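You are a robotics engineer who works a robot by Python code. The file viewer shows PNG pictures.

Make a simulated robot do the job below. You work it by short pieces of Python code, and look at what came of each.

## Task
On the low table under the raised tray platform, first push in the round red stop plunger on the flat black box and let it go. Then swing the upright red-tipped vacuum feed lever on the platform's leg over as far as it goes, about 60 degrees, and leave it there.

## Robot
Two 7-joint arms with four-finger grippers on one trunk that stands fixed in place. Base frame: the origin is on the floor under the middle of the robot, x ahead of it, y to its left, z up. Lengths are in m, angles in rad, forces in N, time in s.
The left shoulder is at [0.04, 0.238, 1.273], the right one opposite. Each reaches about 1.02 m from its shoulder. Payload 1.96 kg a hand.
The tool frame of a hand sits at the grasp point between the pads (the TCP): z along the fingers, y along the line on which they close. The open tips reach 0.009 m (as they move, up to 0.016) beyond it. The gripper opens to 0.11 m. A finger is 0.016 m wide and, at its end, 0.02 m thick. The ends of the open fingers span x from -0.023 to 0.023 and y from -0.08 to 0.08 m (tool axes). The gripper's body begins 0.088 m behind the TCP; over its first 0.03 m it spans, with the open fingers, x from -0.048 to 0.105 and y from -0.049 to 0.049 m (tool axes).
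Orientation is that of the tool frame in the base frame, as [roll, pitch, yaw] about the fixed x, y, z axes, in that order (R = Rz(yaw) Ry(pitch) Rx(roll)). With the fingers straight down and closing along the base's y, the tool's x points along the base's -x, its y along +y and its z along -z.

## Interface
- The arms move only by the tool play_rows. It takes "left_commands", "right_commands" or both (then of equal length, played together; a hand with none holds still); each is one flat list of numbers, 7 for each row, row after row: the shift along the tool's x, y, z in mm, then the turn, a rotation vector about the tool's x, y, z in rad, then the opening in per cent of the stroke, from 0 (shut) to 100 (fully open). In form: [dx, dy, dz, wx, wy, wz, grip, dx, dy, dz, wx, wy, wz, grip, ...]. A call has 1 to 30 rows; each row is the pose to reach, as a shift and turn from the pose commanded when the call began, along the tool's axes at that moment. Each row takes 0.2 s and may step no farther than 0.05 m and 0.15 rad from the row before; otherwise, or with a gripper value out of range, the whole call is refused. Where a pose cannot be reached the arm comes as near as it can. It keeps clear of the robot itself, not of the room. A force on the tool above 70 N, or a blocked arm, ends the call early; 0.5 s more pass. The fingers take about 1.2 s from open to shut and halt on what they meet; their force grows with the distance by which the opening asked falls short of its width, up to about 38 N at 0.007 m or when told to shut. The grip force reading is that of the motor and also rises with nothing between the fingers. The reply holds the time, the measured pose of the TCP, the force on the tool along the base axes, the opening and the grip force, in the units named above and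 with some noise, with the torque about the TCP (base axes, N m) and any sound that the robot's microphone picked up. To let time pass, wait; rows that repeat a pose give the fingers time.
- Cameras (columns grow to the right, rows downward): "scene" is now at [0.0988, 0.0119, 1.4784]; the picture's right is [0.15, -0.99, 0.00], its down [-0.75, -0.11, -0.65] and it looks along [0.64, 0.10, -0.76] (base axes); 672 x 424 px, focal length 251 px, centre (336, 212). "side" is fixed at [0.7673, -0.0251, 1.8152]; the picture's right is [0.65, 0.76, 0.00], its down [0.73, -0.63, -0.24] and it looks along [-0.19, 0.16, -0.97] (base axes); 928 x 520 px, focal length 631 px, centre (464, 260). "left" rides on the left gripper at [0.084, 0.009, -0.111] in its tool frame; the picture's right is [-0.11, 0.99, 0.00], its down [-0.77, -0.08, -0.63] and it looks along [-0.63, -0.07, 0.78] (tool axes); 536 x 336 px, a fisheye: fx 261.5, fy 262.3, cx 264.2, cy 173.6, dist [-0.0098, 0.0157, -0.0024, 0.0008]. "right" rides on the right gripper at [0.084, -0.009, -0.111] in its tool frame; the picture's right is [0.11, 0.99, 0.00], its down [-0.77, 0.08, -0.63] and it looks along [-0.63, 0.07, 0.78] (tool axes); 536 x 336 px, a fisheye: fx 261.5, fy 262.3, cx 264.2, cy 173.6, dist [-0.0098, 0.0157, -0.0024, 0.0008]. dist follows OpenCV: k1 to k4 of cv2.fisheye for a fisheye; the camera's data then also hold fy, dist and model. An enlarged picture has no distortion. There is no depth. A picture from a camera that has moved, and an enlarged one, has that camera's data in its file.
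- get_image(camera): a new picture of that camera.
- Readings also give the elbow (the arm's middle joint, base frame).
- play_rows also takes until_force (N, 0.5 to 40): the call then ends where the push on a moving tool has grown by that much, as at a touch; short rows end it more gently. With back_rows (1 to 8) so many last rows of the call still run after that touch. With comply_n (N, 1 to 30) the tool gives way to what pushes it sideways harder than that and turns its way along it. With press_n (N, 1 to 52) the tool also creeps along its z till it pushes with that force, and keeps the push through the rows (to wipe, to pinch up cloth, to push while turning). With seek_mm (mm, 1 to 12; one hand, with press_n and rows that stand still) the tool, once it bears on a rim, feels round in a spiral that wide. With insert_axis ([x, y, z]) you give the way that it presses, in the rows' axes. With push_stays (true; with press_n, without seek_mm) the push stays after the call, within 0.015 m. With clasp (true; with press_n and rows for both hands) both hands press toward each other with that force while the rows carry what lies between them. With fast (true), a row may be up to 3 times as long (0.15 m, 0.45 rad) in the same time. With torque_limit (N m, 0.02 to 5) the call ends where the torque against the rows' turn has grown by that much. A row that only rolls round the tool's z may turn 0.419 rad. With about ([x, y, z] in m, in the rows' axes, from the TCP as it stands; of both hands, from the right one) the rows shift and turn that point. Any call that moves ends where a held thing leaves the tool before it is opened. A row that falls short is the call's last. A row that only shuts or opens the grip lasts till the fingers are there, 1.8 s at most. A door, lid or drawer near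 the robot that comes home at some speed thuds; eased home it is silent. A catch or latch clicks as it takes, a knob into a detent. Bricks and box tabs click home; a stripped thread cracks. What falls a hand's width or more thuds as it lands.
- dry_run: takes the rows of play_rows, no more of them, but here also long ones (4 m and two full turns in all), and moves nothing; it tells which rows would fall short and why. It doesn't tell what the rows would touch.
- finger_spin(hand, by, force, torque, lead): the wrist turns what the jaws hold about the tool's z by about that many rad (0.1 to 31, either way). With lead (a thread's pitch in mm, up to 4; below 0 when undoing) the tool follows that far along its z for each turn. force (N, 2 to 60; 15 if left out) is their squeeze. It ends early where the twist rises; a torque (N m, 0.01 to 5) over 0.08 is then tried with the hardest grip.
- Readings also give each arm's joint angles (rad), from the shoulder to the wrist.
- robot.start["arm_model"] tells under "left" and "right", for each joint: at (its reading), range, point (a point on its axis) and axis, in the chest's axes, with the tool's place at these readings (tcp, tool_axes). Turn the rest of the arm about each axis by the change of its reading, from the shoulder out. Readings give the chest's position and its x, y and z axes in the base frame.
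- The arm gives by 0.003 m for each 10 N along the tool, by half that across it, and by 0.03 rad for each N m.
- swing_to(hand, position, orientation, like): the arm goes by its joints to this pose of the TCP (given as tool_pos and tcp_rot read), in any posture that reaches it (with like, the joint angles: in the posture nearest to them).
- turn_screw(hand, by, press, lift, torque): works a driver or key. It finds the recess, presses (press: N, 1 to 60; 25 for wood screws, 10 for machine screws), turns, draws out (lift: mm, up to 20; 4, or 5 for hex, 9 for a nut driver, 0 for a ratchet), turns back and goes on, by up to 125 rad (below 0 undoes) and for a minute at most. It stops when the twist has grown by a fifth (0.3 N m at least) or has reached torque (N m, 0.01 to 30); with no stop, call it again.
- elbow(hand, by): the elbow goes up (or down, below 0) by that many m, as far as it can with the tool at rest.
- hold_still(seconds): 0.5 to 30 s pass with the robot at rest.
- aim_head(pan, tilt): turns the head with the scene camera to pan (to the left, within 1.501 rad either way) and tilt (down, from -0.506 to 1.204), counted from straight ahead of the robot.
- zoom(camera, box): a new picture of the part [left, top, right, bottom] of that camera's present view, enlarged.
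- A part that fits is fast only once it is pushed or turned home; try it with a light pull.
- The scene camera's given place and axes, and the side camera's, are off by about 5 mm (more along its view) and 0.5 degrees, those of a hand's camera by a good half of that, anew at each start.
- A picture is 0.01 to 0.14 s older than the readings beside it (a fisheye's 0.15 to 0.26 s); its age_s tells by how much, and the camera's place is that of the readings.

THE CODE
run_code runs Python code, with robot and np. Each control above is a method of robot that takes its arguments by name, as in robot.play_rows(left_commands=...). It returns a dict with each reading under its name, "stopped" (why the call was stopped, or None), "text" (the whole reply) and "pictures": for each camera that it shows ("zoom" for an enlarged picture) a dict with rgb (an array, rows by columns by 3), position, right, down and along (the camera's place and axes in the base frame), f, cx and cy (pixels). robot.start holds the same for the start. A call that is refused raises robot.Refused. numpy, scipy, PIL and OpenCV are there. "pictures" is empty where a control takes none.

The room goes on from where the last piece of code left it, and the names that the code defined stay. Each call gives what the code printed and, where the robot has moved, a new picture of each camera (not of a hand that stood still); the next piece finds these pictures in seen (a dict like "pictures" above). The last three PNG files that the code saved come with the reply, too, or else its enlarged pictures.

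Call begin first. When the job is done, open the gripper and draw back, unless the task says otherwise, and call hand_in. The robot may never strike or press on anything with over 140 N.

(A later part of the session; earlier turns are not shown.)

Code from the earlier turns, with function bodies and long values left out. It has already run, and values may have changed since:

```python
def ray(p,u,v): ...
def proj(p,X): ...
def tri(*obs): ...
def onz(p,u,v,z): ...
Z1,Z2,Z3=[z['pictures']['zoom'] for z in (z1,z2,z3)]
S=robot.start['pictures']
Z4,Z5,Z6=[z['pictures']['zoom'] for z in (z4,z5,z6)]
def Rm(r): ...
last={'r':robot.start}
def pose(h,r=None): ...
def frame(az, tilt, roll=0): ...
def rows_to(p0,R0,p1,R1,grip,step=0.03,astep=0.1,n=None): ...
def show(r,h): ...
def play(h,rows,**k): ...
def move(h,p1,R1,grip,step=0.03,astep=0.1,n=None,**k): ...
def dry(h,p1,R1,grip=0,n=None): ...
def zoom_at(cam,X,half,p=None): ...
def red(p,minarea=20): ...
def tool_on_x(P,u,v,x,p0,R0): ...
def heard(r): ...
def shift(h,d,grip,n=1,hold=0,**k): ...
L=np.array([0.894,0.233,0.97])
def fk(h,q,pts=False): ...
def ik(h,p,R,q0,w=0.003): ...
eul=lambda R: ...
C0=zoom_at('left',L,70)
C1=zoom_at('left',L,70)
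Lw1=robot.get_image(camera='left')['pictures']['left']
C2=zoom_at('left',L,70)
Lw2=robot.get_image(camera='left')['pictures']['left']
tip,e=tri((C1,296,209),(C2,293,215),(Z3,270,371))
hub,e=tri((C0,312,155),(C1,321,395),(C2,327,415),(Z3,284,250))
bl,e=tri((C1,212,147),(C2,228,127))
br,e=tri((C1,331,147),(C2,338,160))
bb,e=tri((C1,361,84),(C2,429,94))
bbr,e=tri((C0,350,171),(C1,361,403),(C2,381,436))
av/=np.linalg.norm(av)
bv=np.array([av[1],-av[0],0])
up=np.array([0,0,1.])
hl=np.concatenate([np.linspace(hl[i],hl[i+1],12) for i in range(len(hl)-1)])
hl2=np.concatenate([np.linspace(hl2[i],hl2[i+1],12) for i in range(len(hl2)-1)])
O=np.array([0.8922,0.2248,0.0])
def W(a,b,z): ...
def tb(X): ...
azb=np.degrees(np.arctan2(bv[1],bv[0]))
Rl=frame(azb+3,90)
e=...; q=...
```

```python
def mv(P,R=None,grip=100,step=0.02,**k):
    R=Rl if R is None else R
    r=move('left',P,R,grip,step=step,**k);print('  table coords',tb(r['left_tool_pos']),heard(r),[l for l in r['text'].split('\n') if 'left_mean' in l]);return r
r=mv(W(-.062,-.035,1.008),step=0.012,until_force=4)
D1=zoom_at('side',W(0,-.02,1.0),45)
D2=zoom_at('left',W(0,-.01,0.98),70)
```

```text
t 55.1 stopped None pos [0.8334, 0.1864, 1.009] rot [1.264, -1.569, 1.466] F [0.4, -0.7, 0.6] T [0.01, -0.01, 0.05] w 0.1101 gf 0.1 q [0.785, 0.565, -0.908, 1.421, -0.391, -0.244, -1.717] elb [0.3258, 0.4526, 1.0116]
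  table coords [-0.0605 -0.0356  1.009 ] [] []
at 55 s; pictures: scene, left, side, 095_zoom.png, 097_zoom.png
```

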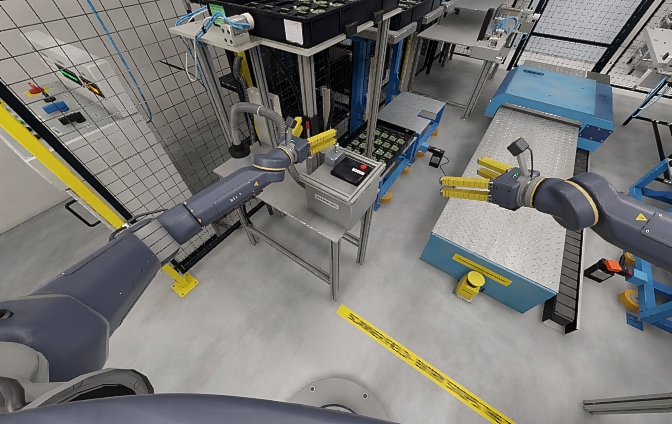

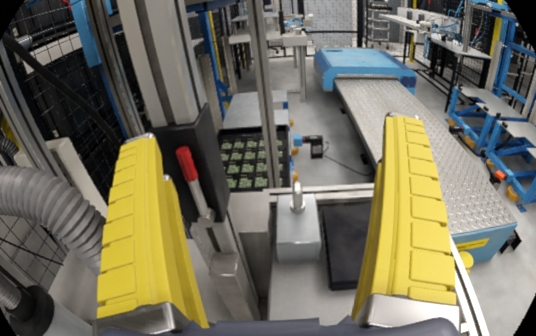

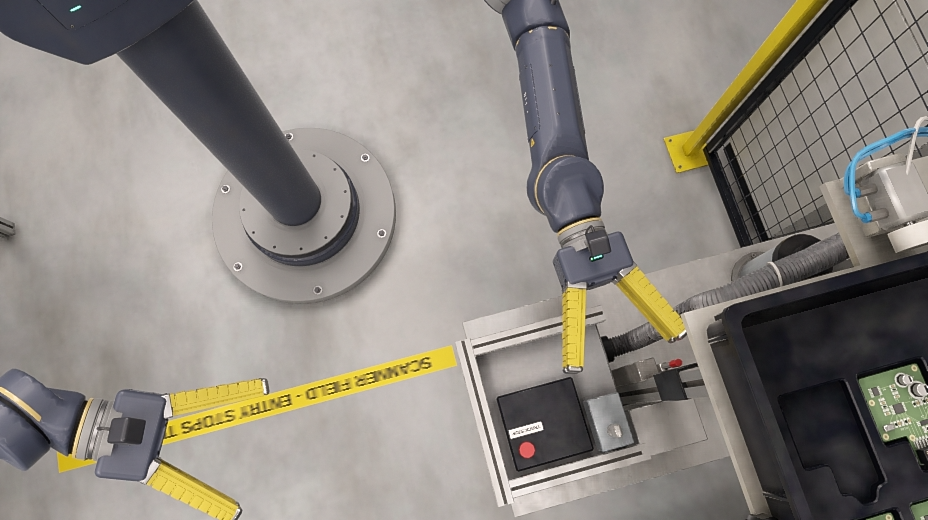

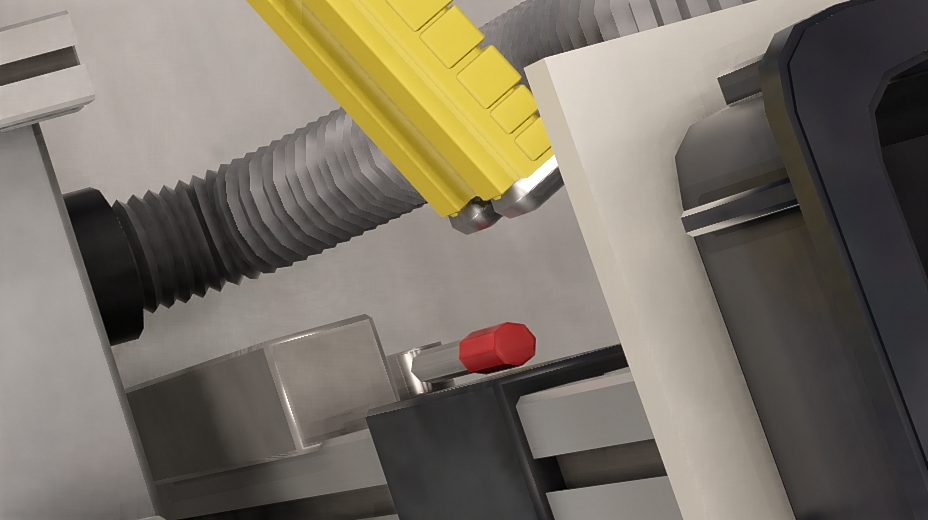

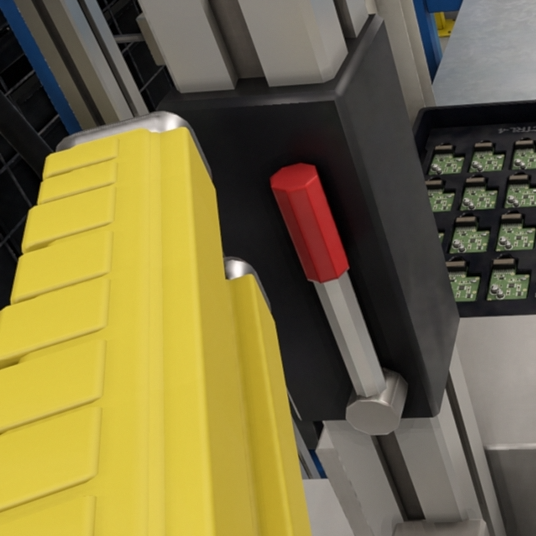

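```python
print('lever top (side)',tb(onz(D1,514,344,1.001)))
print('lower yellow corner',tb(onz(D1,443,216,0.987)),'lower cap',tb(onz(D1,470,233,0.993)),'upper cap',tb(onz(D1,515,217,1.025)))
print('block front edge',tb(onz(D1,500,381,1.0155)),tb(onz(D1,620,346,1.0155)))
print('tip',tb(tri((D2,294,177),(C2,293,215),(C1,296,209))[0]),'hub',tb(tri((D2,373,416),(C2,327,415),(C1,321,395))[0]))
r=mv(W(-.044,-.02,1.008),step=0.006,until_force=3)
D1=zoom_at('side',W(0,-.02,1.0),45)
D2=zoom_at('left',W(0,-.01,0.98),70)
```

```text
lever top (side) [ 0.004  -0.0002  1.001 ]
lower yellow corner [ 0.0028 -0.0315  0.987 ] lower cap [ 0.0054 -0.0262  0.993 ] upper cap [ 0.0049 -0.026   1.025 ]
block front edge [-0.0066  0.0065  1.0155] [0.0211 0.0059 1.0155]
tip [-0.0009 -0.0002  0.9997] hub [-0.0015 -0.0057  0.9299]
t 56.5 stopped None pos [0.8549, 0.1929, 1.007] rot [1.19, -1.568, 1.549] F [-0.6, -0.9, -0.3] T [0.04, 0.0, -0.02] w 0.1101 gf 0.0 q [0.808, 0.536, -0.892, 1.33, -0.422, -0.183, -1.724] elb [0.3386, 0.4417, 1.0138]
  table coords [-0.0451 -0.0193  1.007 ] [] []
at 57 s; pictures: scene, left, side, 101_zoom.png, 103_zoom.png
```

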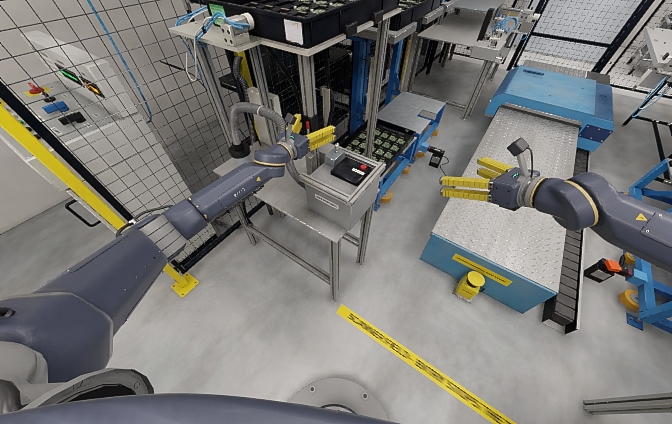

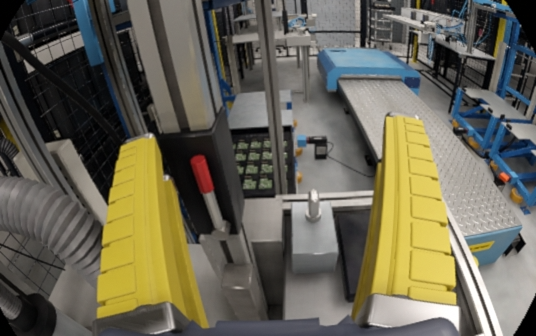

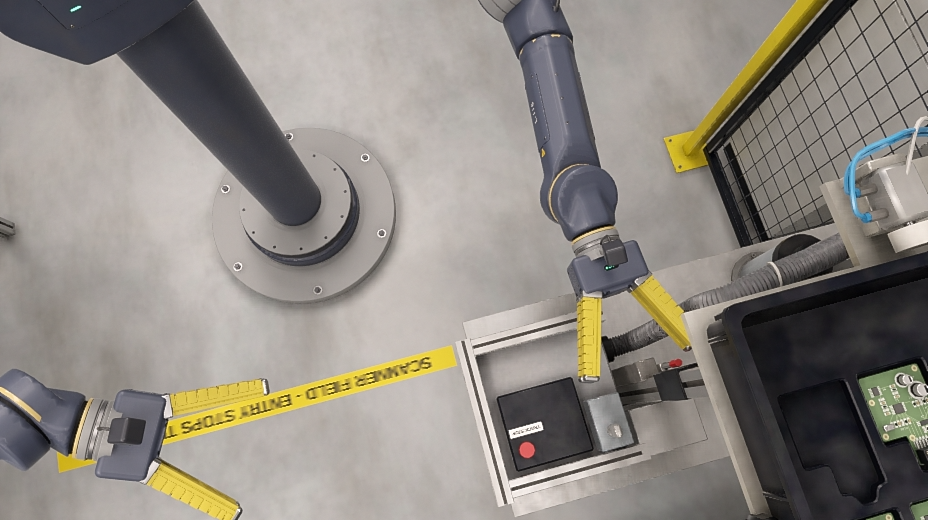

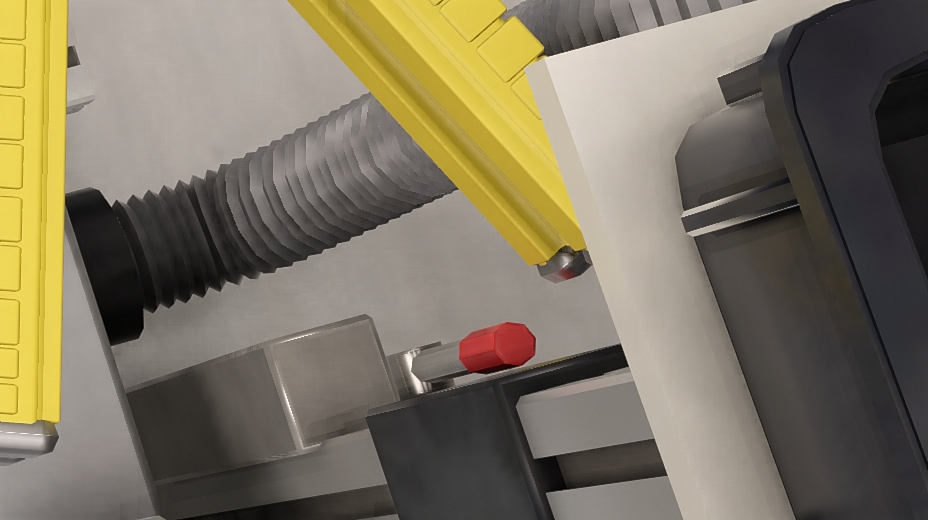

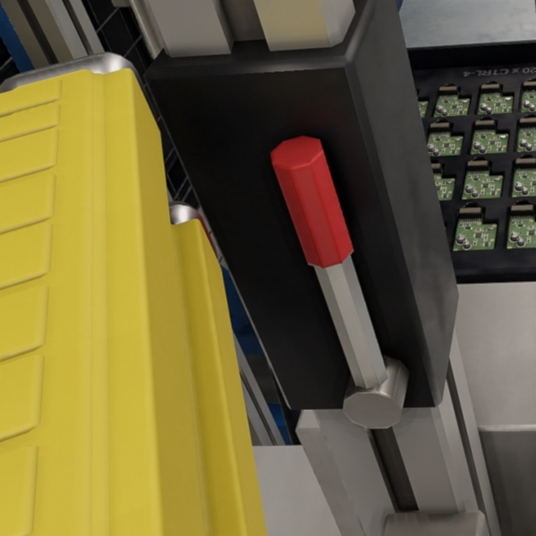

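```python
r=mv(W(-.048,-.011,1.008),step=0.004,until_force=3)
r=mv(W(-.048,0.002,1.008),step=0.001,until_force=2.5)
D1=zoom_at('side',W(0,-.02,1.0),45)
D2=zoom_at('left',W(0,-.01,0.98),70)
```

```text
t 57.6 stopped None pos [0.8614, 0.1868, 1.0087] rot [0.806, -1.566, 1.923] F [-0.1, 0.1, -0.6] T [-0.03, -0.01, 0.0] w 0.1101 gf 0.2 q [0.824, 0.518, -0.897, 1.3, -0.431, -0.162, -1.728] elb [0.3454, 0.4372, 1.0167]
  table coords [-0.0477 -0.0107  1.0087] [] []
t 60.5 stopped stopped in row 12 (left hand): the force on the tool changed by as much as was asked; the commanded pose now lies on the row's line, as far along as the tool got pos [0.8684, 0.1816, 1.007] rot [-2.083, -1.569, -1.464] F [-0.4, -0.3, 0.5] T [-0.03, 0.03, 0.04] w 0.1101 gf 0.3 q [0.836, 0.499, -0.901, 1.271, -0.438, -0.162, -1.73] elb [0.3523, 0.4226, 1.0204]
  table coords [-0.0493 -0.0021  1.007 ] [] []
at 60 s; pictures: scene, left, side, 108_zoom.png, 110_zoom.png
```

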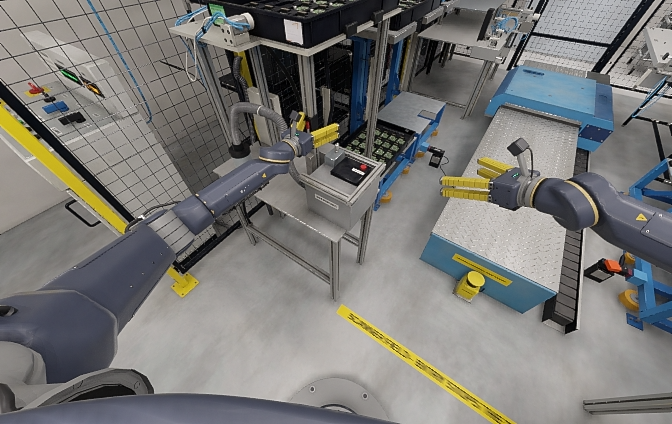

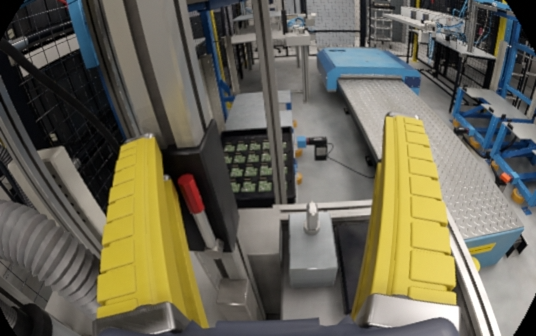

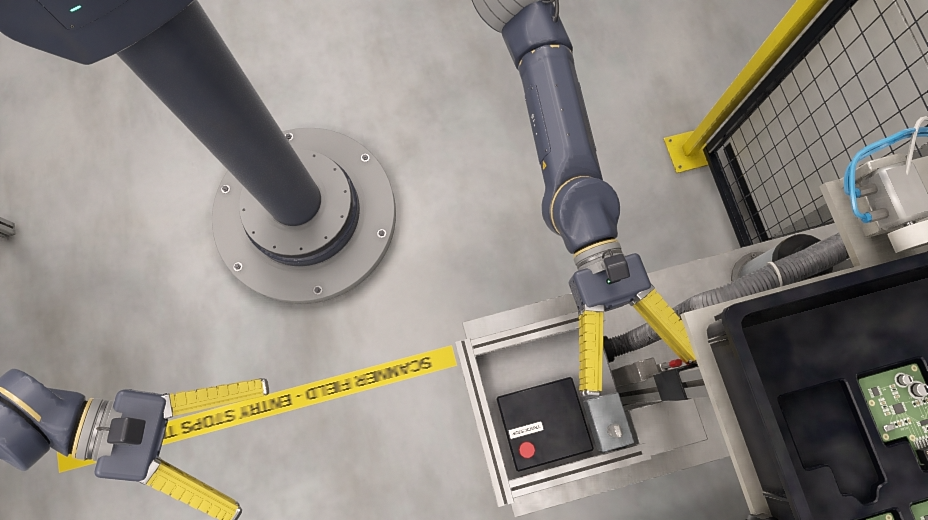

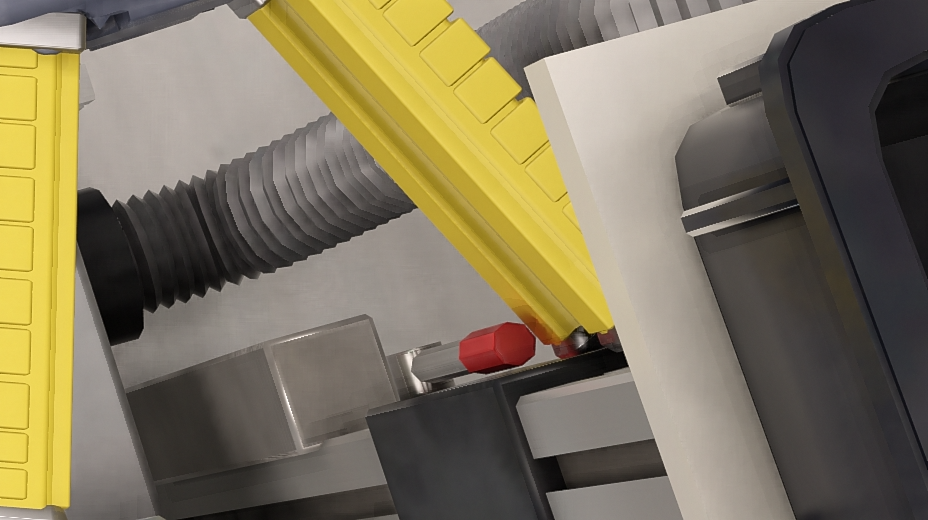

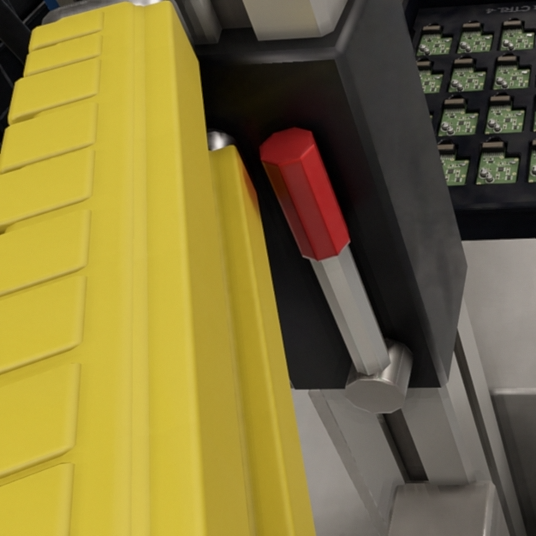

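```python
bq=-0.0035
r=mv(W(-.049,bq,1.008),step=0.002)
def arc(th,rad=0.055):
    t=np.radians(th)
    return W(-rad*np.sin(t)+0.006*np.cos(t)-0.0593,bq,0.930+rad*np.cos(t)+0.006*np.sin(t)+0.023)
r=mv(arc(12),step=0.0012,until_force=5)
D1=zoom_at('side',W(0,-.02,1.0),45)
D2=zoom_at('left',W(0,-.01,0.97),70)
```

```text
t 60.8 stopped None pos [0.8684, 0.1832, 1.01] rot [-1.877, -1.57, -1.669] F [-0.1, 0.0, 0.3] T [0.01, 0.01, 0.02] w 0.1101 gf 0.0 q [0.838, 0.503, -0.902, 1.272, -0.436, -0.161, -1.728] elb [0.3505, 0.4285, 1.0212]
  table coords [-0.0478 -0.0029  1.01  ] [] []
t 64.3 stopped None pos [0.8595, 0.1679, 1.0071] rot [-1.989, -1.57, -1.557] F [-0.1, 1.0, -0.6] T [0.02, 0.0, 0.06] w 0.11 gf 1.5 q [0.827, 0.497, -0.915, 1.312, -0.426, -0.209, -1.721] elb [0.3504, 0.4239, 1.014]
  table coords [-0.0655 -0.004   1.0071] [] []
at 64 s; pictures: scene, left, side, 115_zoom.png, 117_zoom.png
```

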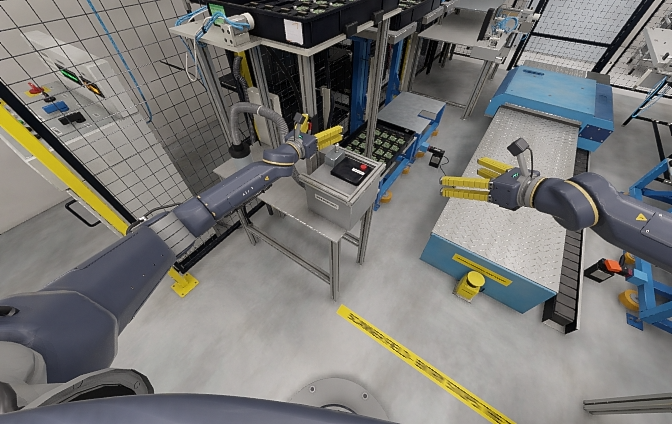

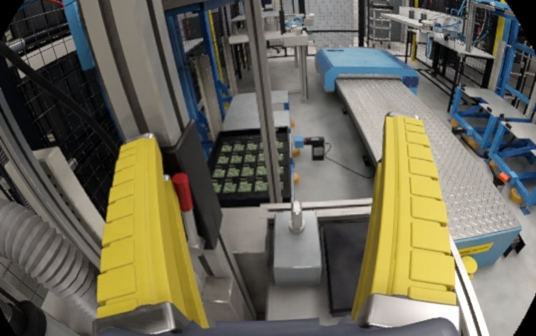

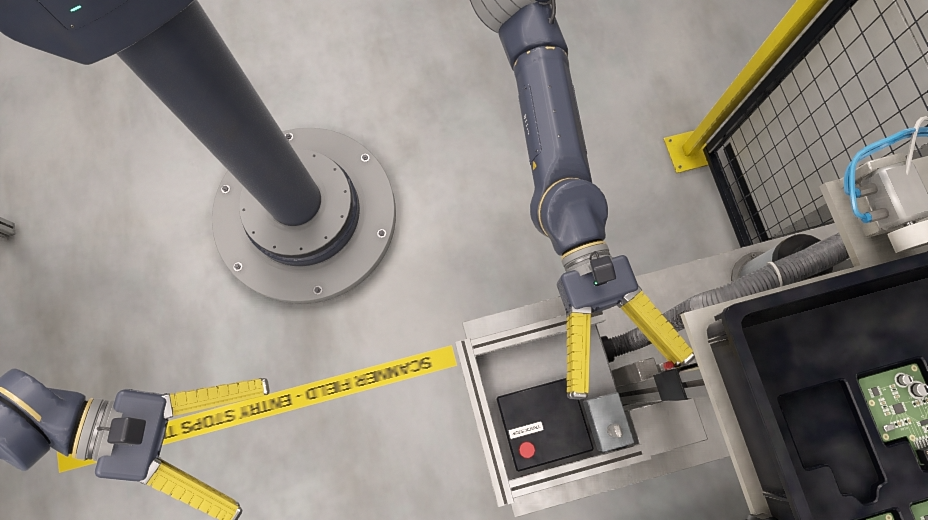

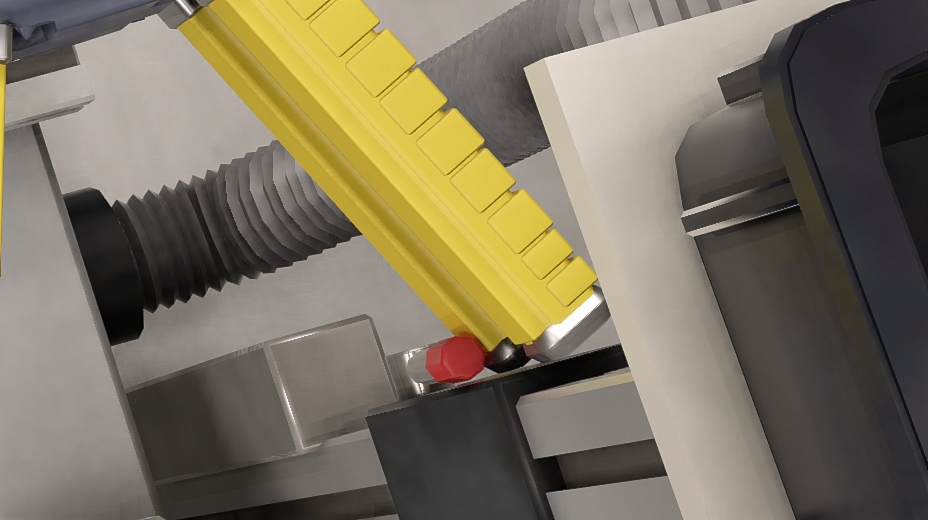

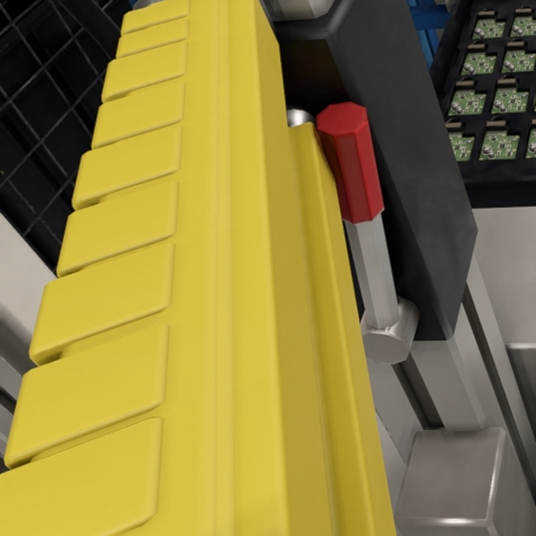

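```python
def follow(ths,**k):
    p0,R0=pose('left');rows=[]
    for th in ths: rows+=list(R0.T@(arc(th)-p0)*1000)+[0,0,0,100]
    r=play('left',[float(x) for x in rows],**k);show(r,'left');print(tb(r['left_tool_pos']),heard(r));return r
def onb(p,u,v,b=0.0):
    o,d=ray(p,u,v);s=(b-(o-O)@bv)/(d@bv);return tb(o+s*d)
r=follow(np.arange(14,46,1.5),until_force=5)
D1=zoom_at('side',W(-.02,-.01,0.98),45)
D2=zoom_at('left',W(-.02,-.01,0.96),70)
```

```text
t 69.0 stopped None pos [0.8473, 0.1436, 0.997] rot [-1.765, -1.569, -1.784] F [0.8, 0.8, 0.3] T [0.06, -0.04, 0.01] w 0.1098 gf 0.2 q [0.794, 0.468, -0.908, 1.346, -0.442, -0.26, -1.717] elb [0.3433, 0.4132, 1.003]
[-0.0927 -0.0042  0.997 ] []
at 69 s; pictures: scene, left, side, 121_zoom.png, 123_zoom.png
```

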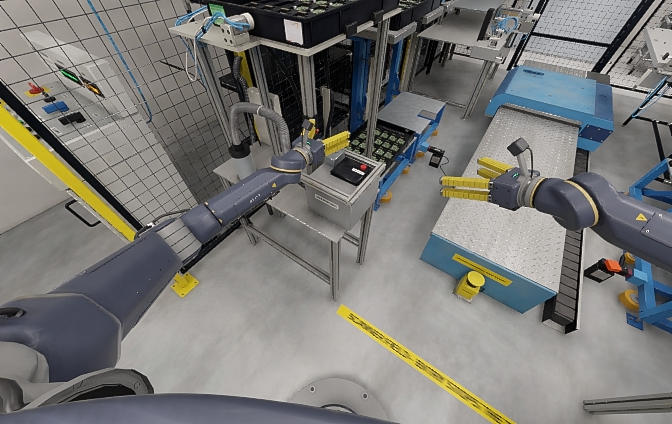

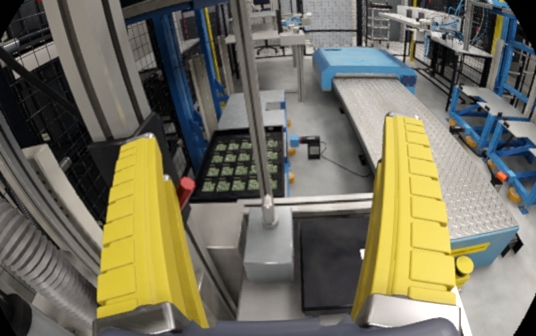

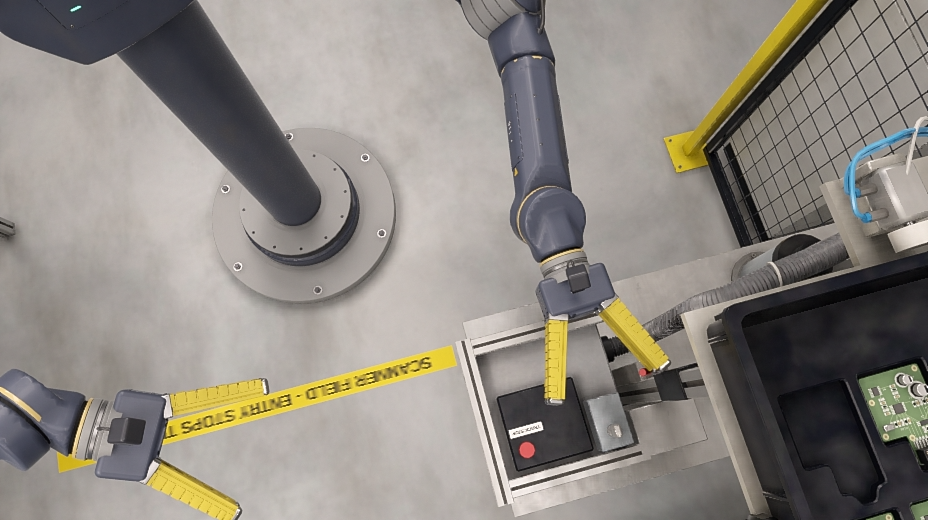

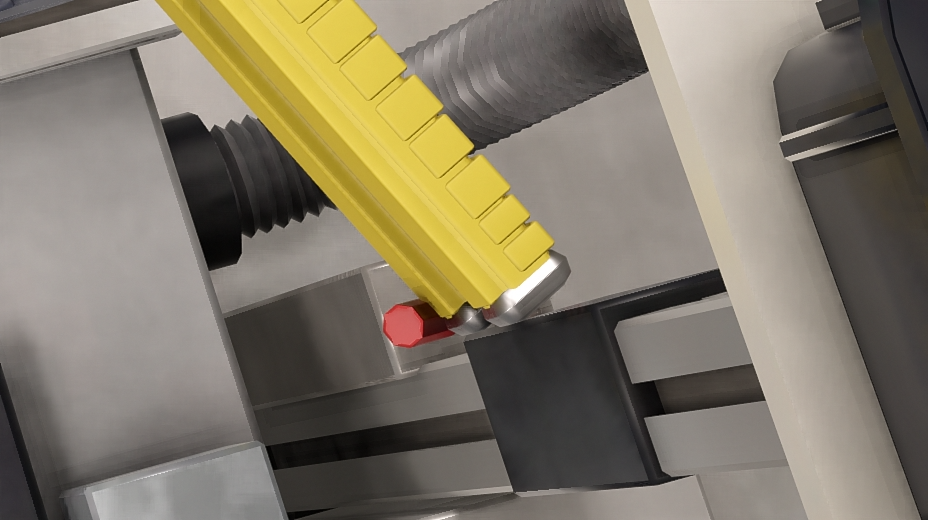

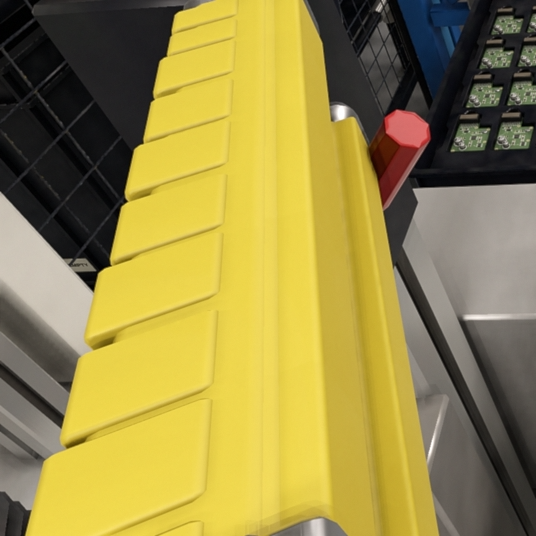

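```python
t=onb(D2,407,128);print(t,np.degrees(np.arctan2(-t[0]-0.001,t[2]-0.930)))
bq=-0.001
r=follow(np.arange(45,72,1.0),until_force=5)
r=robot.hold_still(seconds=0.6);last['r']=r;print([l for l in r['text'].split('\n') if 'left_mean' in l])
D1=zoom_at('side',W(-.03,-.01,0.97),45)
D2=zoom_at('left',W(-.04,-.01,0.96),70)
```

```text
[-0.0447  0.      0.9824] 39.88049050202241
t 74.3 stopped stopped in row 24 (left hand): the force on the tool changed by as much as was asked; the commanded pose now lies on the row's line, as far along as the tool got pos [0.8435, 0.1301, 0.9817] rot [-1.593, -1.561, -1.958] F [1.3, 0.6, 2.8] T [0.12, -0.06, -0.02] w 0.1098 gf 0.5 q [0.764, 0.431, -0.883, 1.33, -0.49, -0.255, -1.723] elb [0.3399, 0.4022, 0.9877]
[-0.1065 -0.0016  0.9817] ['heard: click']
['left_mean force: [0.67, 0.53, 2.53]']
at 75 s; pictures: scene, left, side, 128_zoom.png, 130_zoom.png
```

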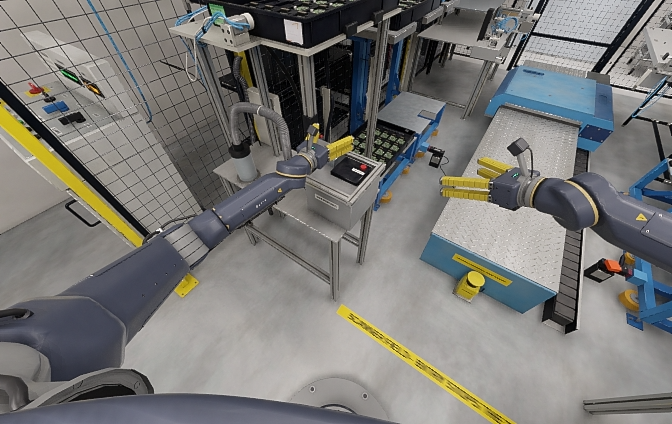

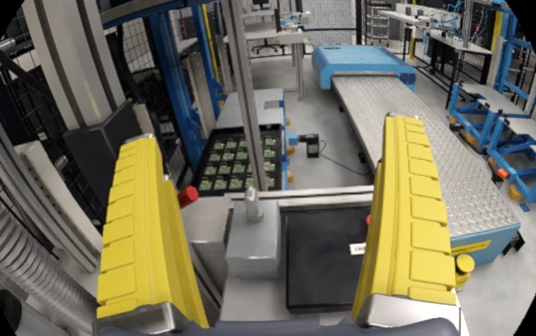

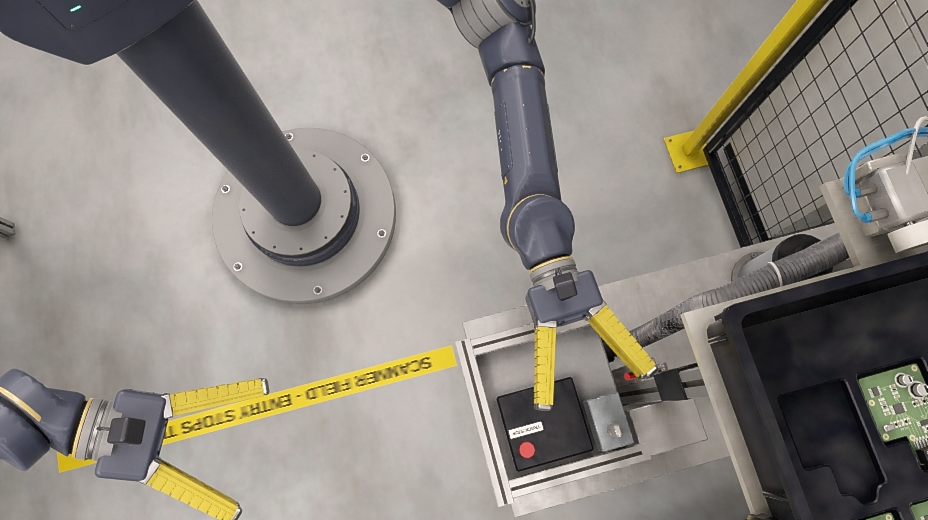

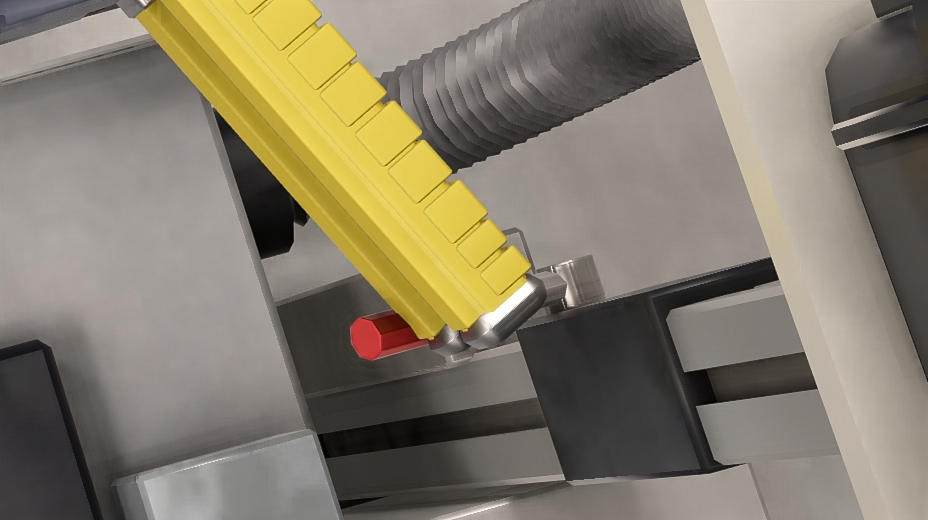

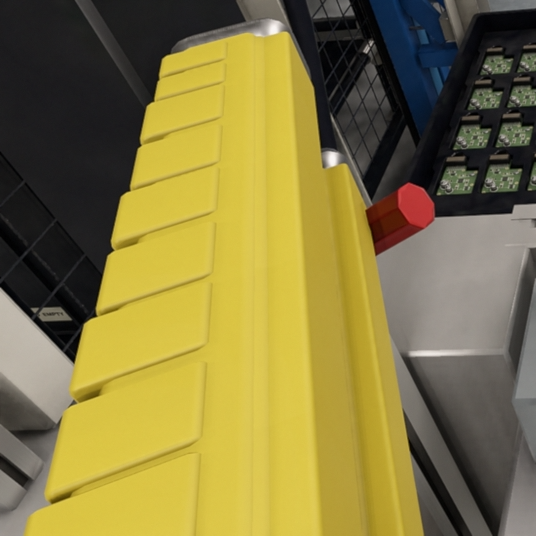

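```python
t=onb(D2,416,206);print(t,np.degrees(np.arctan2(-t[0]-0.001,t[2]-0.930)))
print('before',red(D1,200))
dn=-av*np.cos(np.radians(60))-up*np.sin(np.radians(60))
for i in range(3):
    r=shift('left',dn*0.001,100,hold=3)
    print(tb(r['left_tool_pos']),heard(r),[l for l in r['text'].split('\n') if 'left_mean' in l])
    if np.linalg.norm(r['left_contact_force'])>7: break
D1b=zoom_at('side',W(-.03,-.01,0.97),45);print('after',red(D1b,200))
```

```text
[-0.0586  0.      0.961 ] 61.73382680939258
before [(array([382.6, 336.1]), array([ 350,  313,   81,   48, 2360], dtype=int32))]
[-0.1066 -0.0015  0.9813] [] ['left_mean force: [-0.11, 1.39, 3.04]']
[-0.1081 -0.0008  0.9815] [] ['left_mean force: [1.35, 1.91, 4.99]']
[-0.1082 -0.0008  0.9812] [] ['left_mean force: [1.56, 2.26, 6.45]']
after [(array([382.4, 336.1]), array([ 350,  312,   79,   49, 2352], dtype=int32))]
at 78 s; pictures: scene, left, side, 136_zoom.png
```

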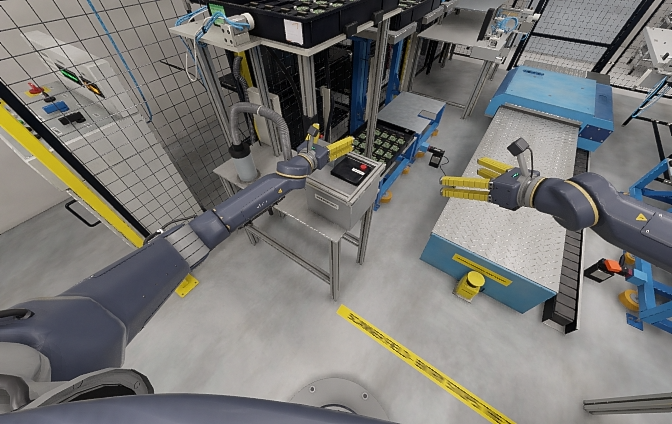

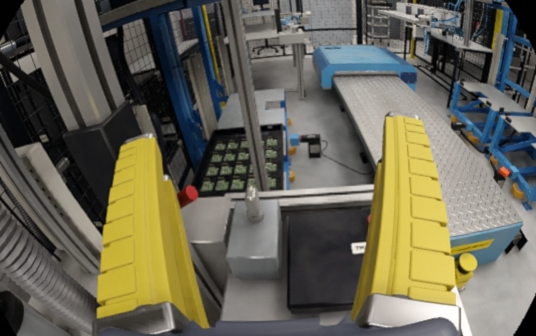

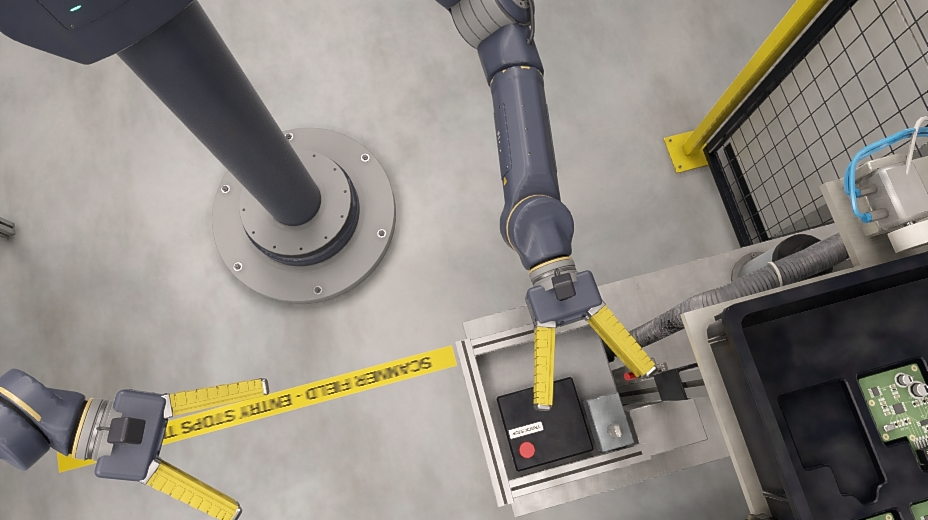

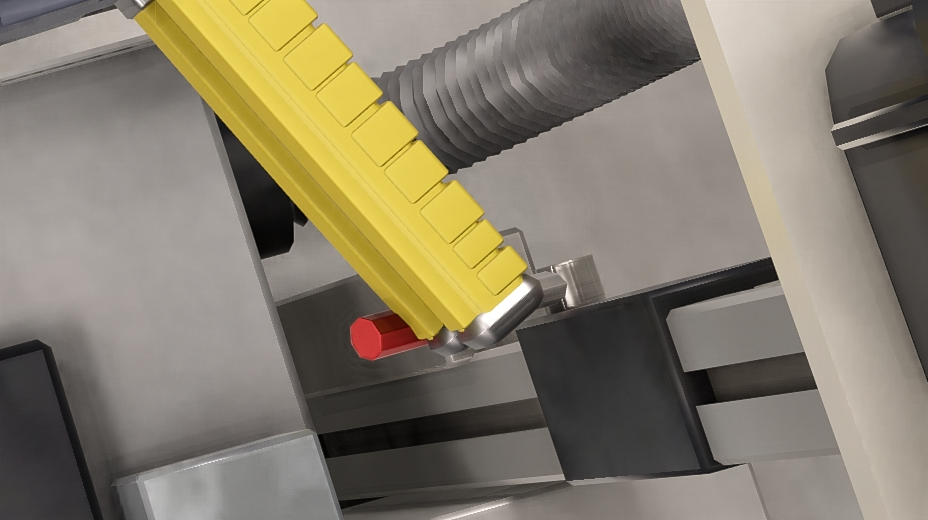

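```python
r=shift('left',up*0.015+av*0.002-bv*0.002,100,n=5)
print(tb(r['left_tool_pos']),r['left_contact_force'],heard(r))
r=mv(W(-.10,-.06,1.005),step=0.012)
r=mv(W(-.085,-.14,1.02),step=0.02)
r=robot.hold_still(seconds=2);last['r']=r;print(heard(r))
D1c=zoom_at('side',W(-.03,-.01,0.97),45);print('after',red(D1c,200))
D2=zoom_at('left',W(-.02,-.01,0.96),55)
```

```text
[-0.1059 -0.0018  0.9941] [-0.5, -0.5, -0.1] []
t 80.4 stopped None pos [0.7919, 0.1626, 1.0053] rot [0.43, -1.568, 2.297] F [0.2, -0.9, -0.2] T [0.0, 0.0, 0.01] w 0.1098 gf 0.1 q [0.73, 0.59, -0.925, 1.569, -0.377, -0.37, -1.686] elb [0.3071, 0.4613, 0.9988]
  table coords [-0.1003 -0.0623  1.0053] [] []
t 81.8 stopped None pos [0.7302, 0.211, 1.0212] rot [2.502, -1.562, 0.228] F [0.4, 0.3, -0.3] T [-0.02, 0.0, -0.02] w 0.1098 gf 0.0 q [0.651, 0.768, -0.908, 1.798, -0.312, -0.447, -1.649] elb [0.2611, 0.5289, 1.0185]
  table coords [-0.0843 -0.139   1.0212] [] []
[]
after [(array([402.1, 328.2]), array([ 350,  298,  106,   63, 4313], dtype=int32))]
at 84 s; pictures: scene, left, side, 143_zoom.png, 145_zoom.png
```

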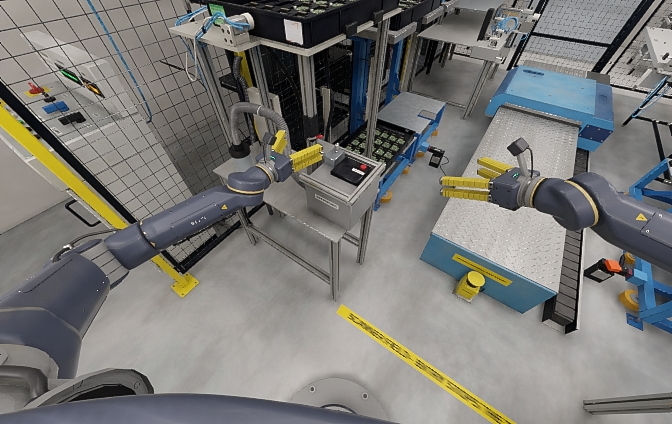

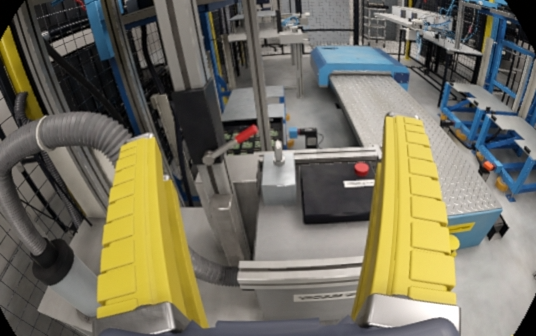

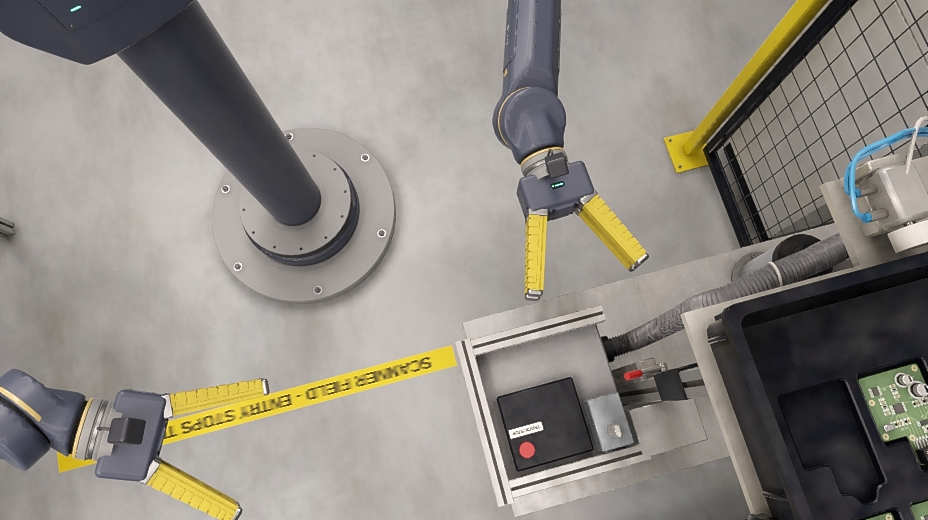

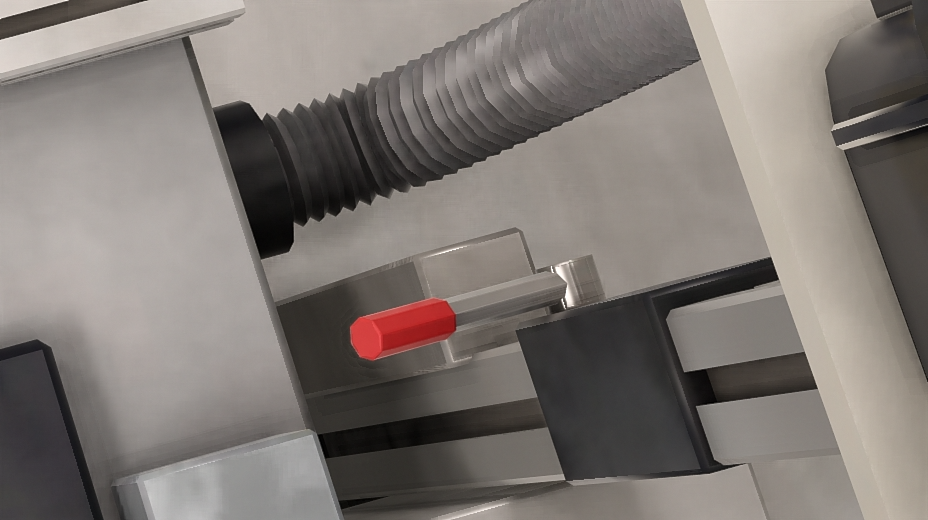

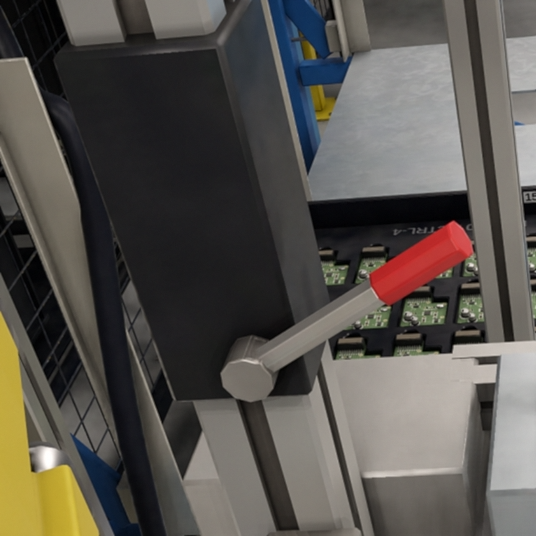

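```python
t=onb(D2,461,238);h_=onb(D2,247,379,-0.0057);print(t,h_,np.degrees(np.arctan2(-(t[0]-h_[0]),t[2]-h_[2])))
r=mv(np.array([0.60,0.29,1.06]),frame(-15,75),step=0.025)
r=robot.hold_still(seconds=2);last['r']=r
D1c=zoom_at('side',W(-.03,-.01,0.97),45);print('after',red(D1c,200))
zf=robot.zoom(camera='scene',box=[270,100,400,220])
```

```text
[-0.0624 -0.      0.9639] [-0.0011 -0.0057  0.9291] 60.37635187457756
t 85.6 stopped None pos [0.5996, 0.2906, 1.0582] rot [-3.127, -1.307, -0.27] F [-0.2, -0.6, 0.0] T [0.01, -0.01, 0.04] w 0.1098 gf 0.0 q [0.686, 1.134, -0.997, 2.293, 0.23, -0.977, -1.607] elb [0.1893, 0.626, 1.1214]
  table coords [-0.071  -0.2914  1.0582] [] []
after [(array([402.1, 328.2]), array([ 350,  298,  106,   63, 4314], dtype=int32))]
at 88 s; pictures: scene, left, side, 150_zoom.png, 151_zoom.png
```

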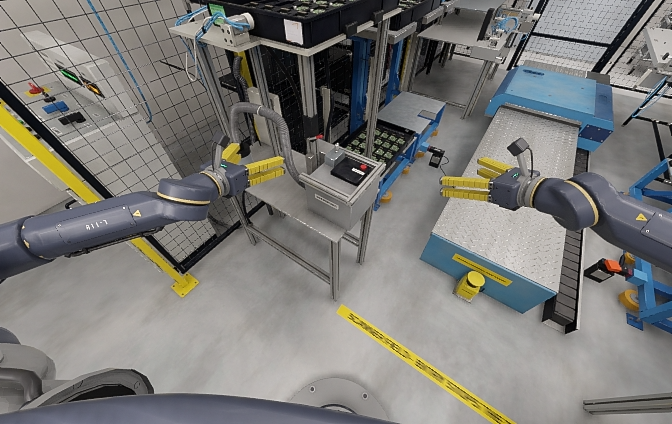

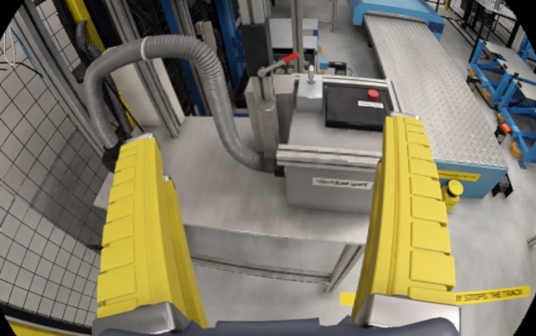

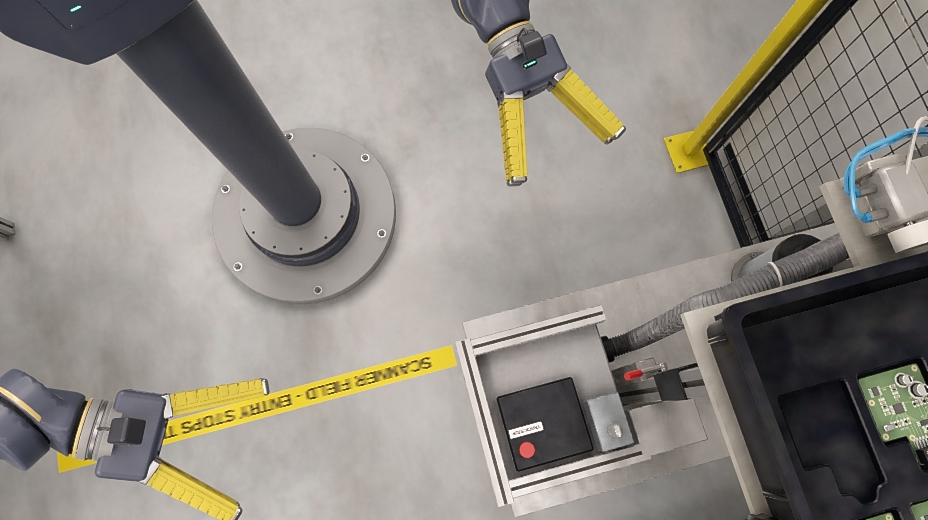

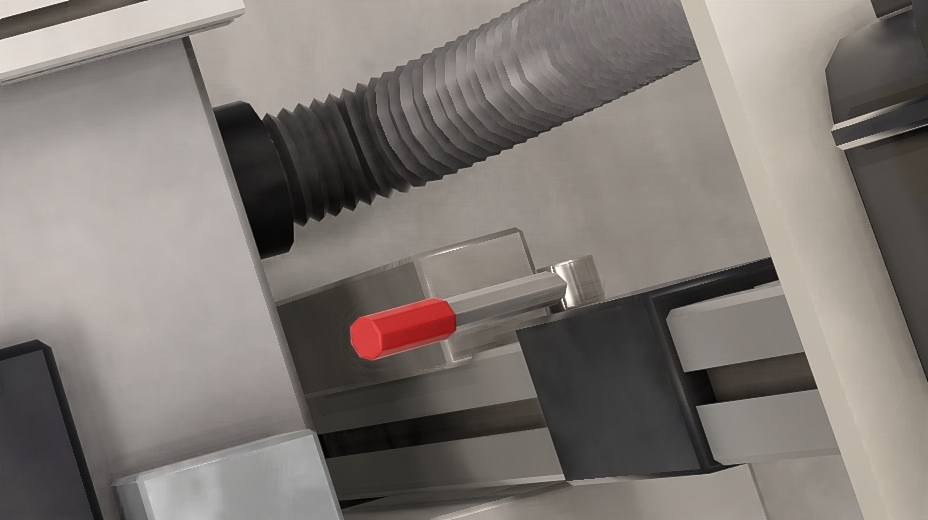

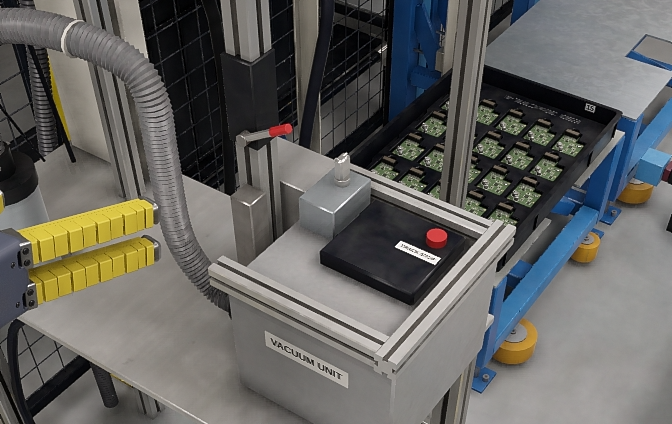

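Request:
hand_in()

```text
Handed in.
```

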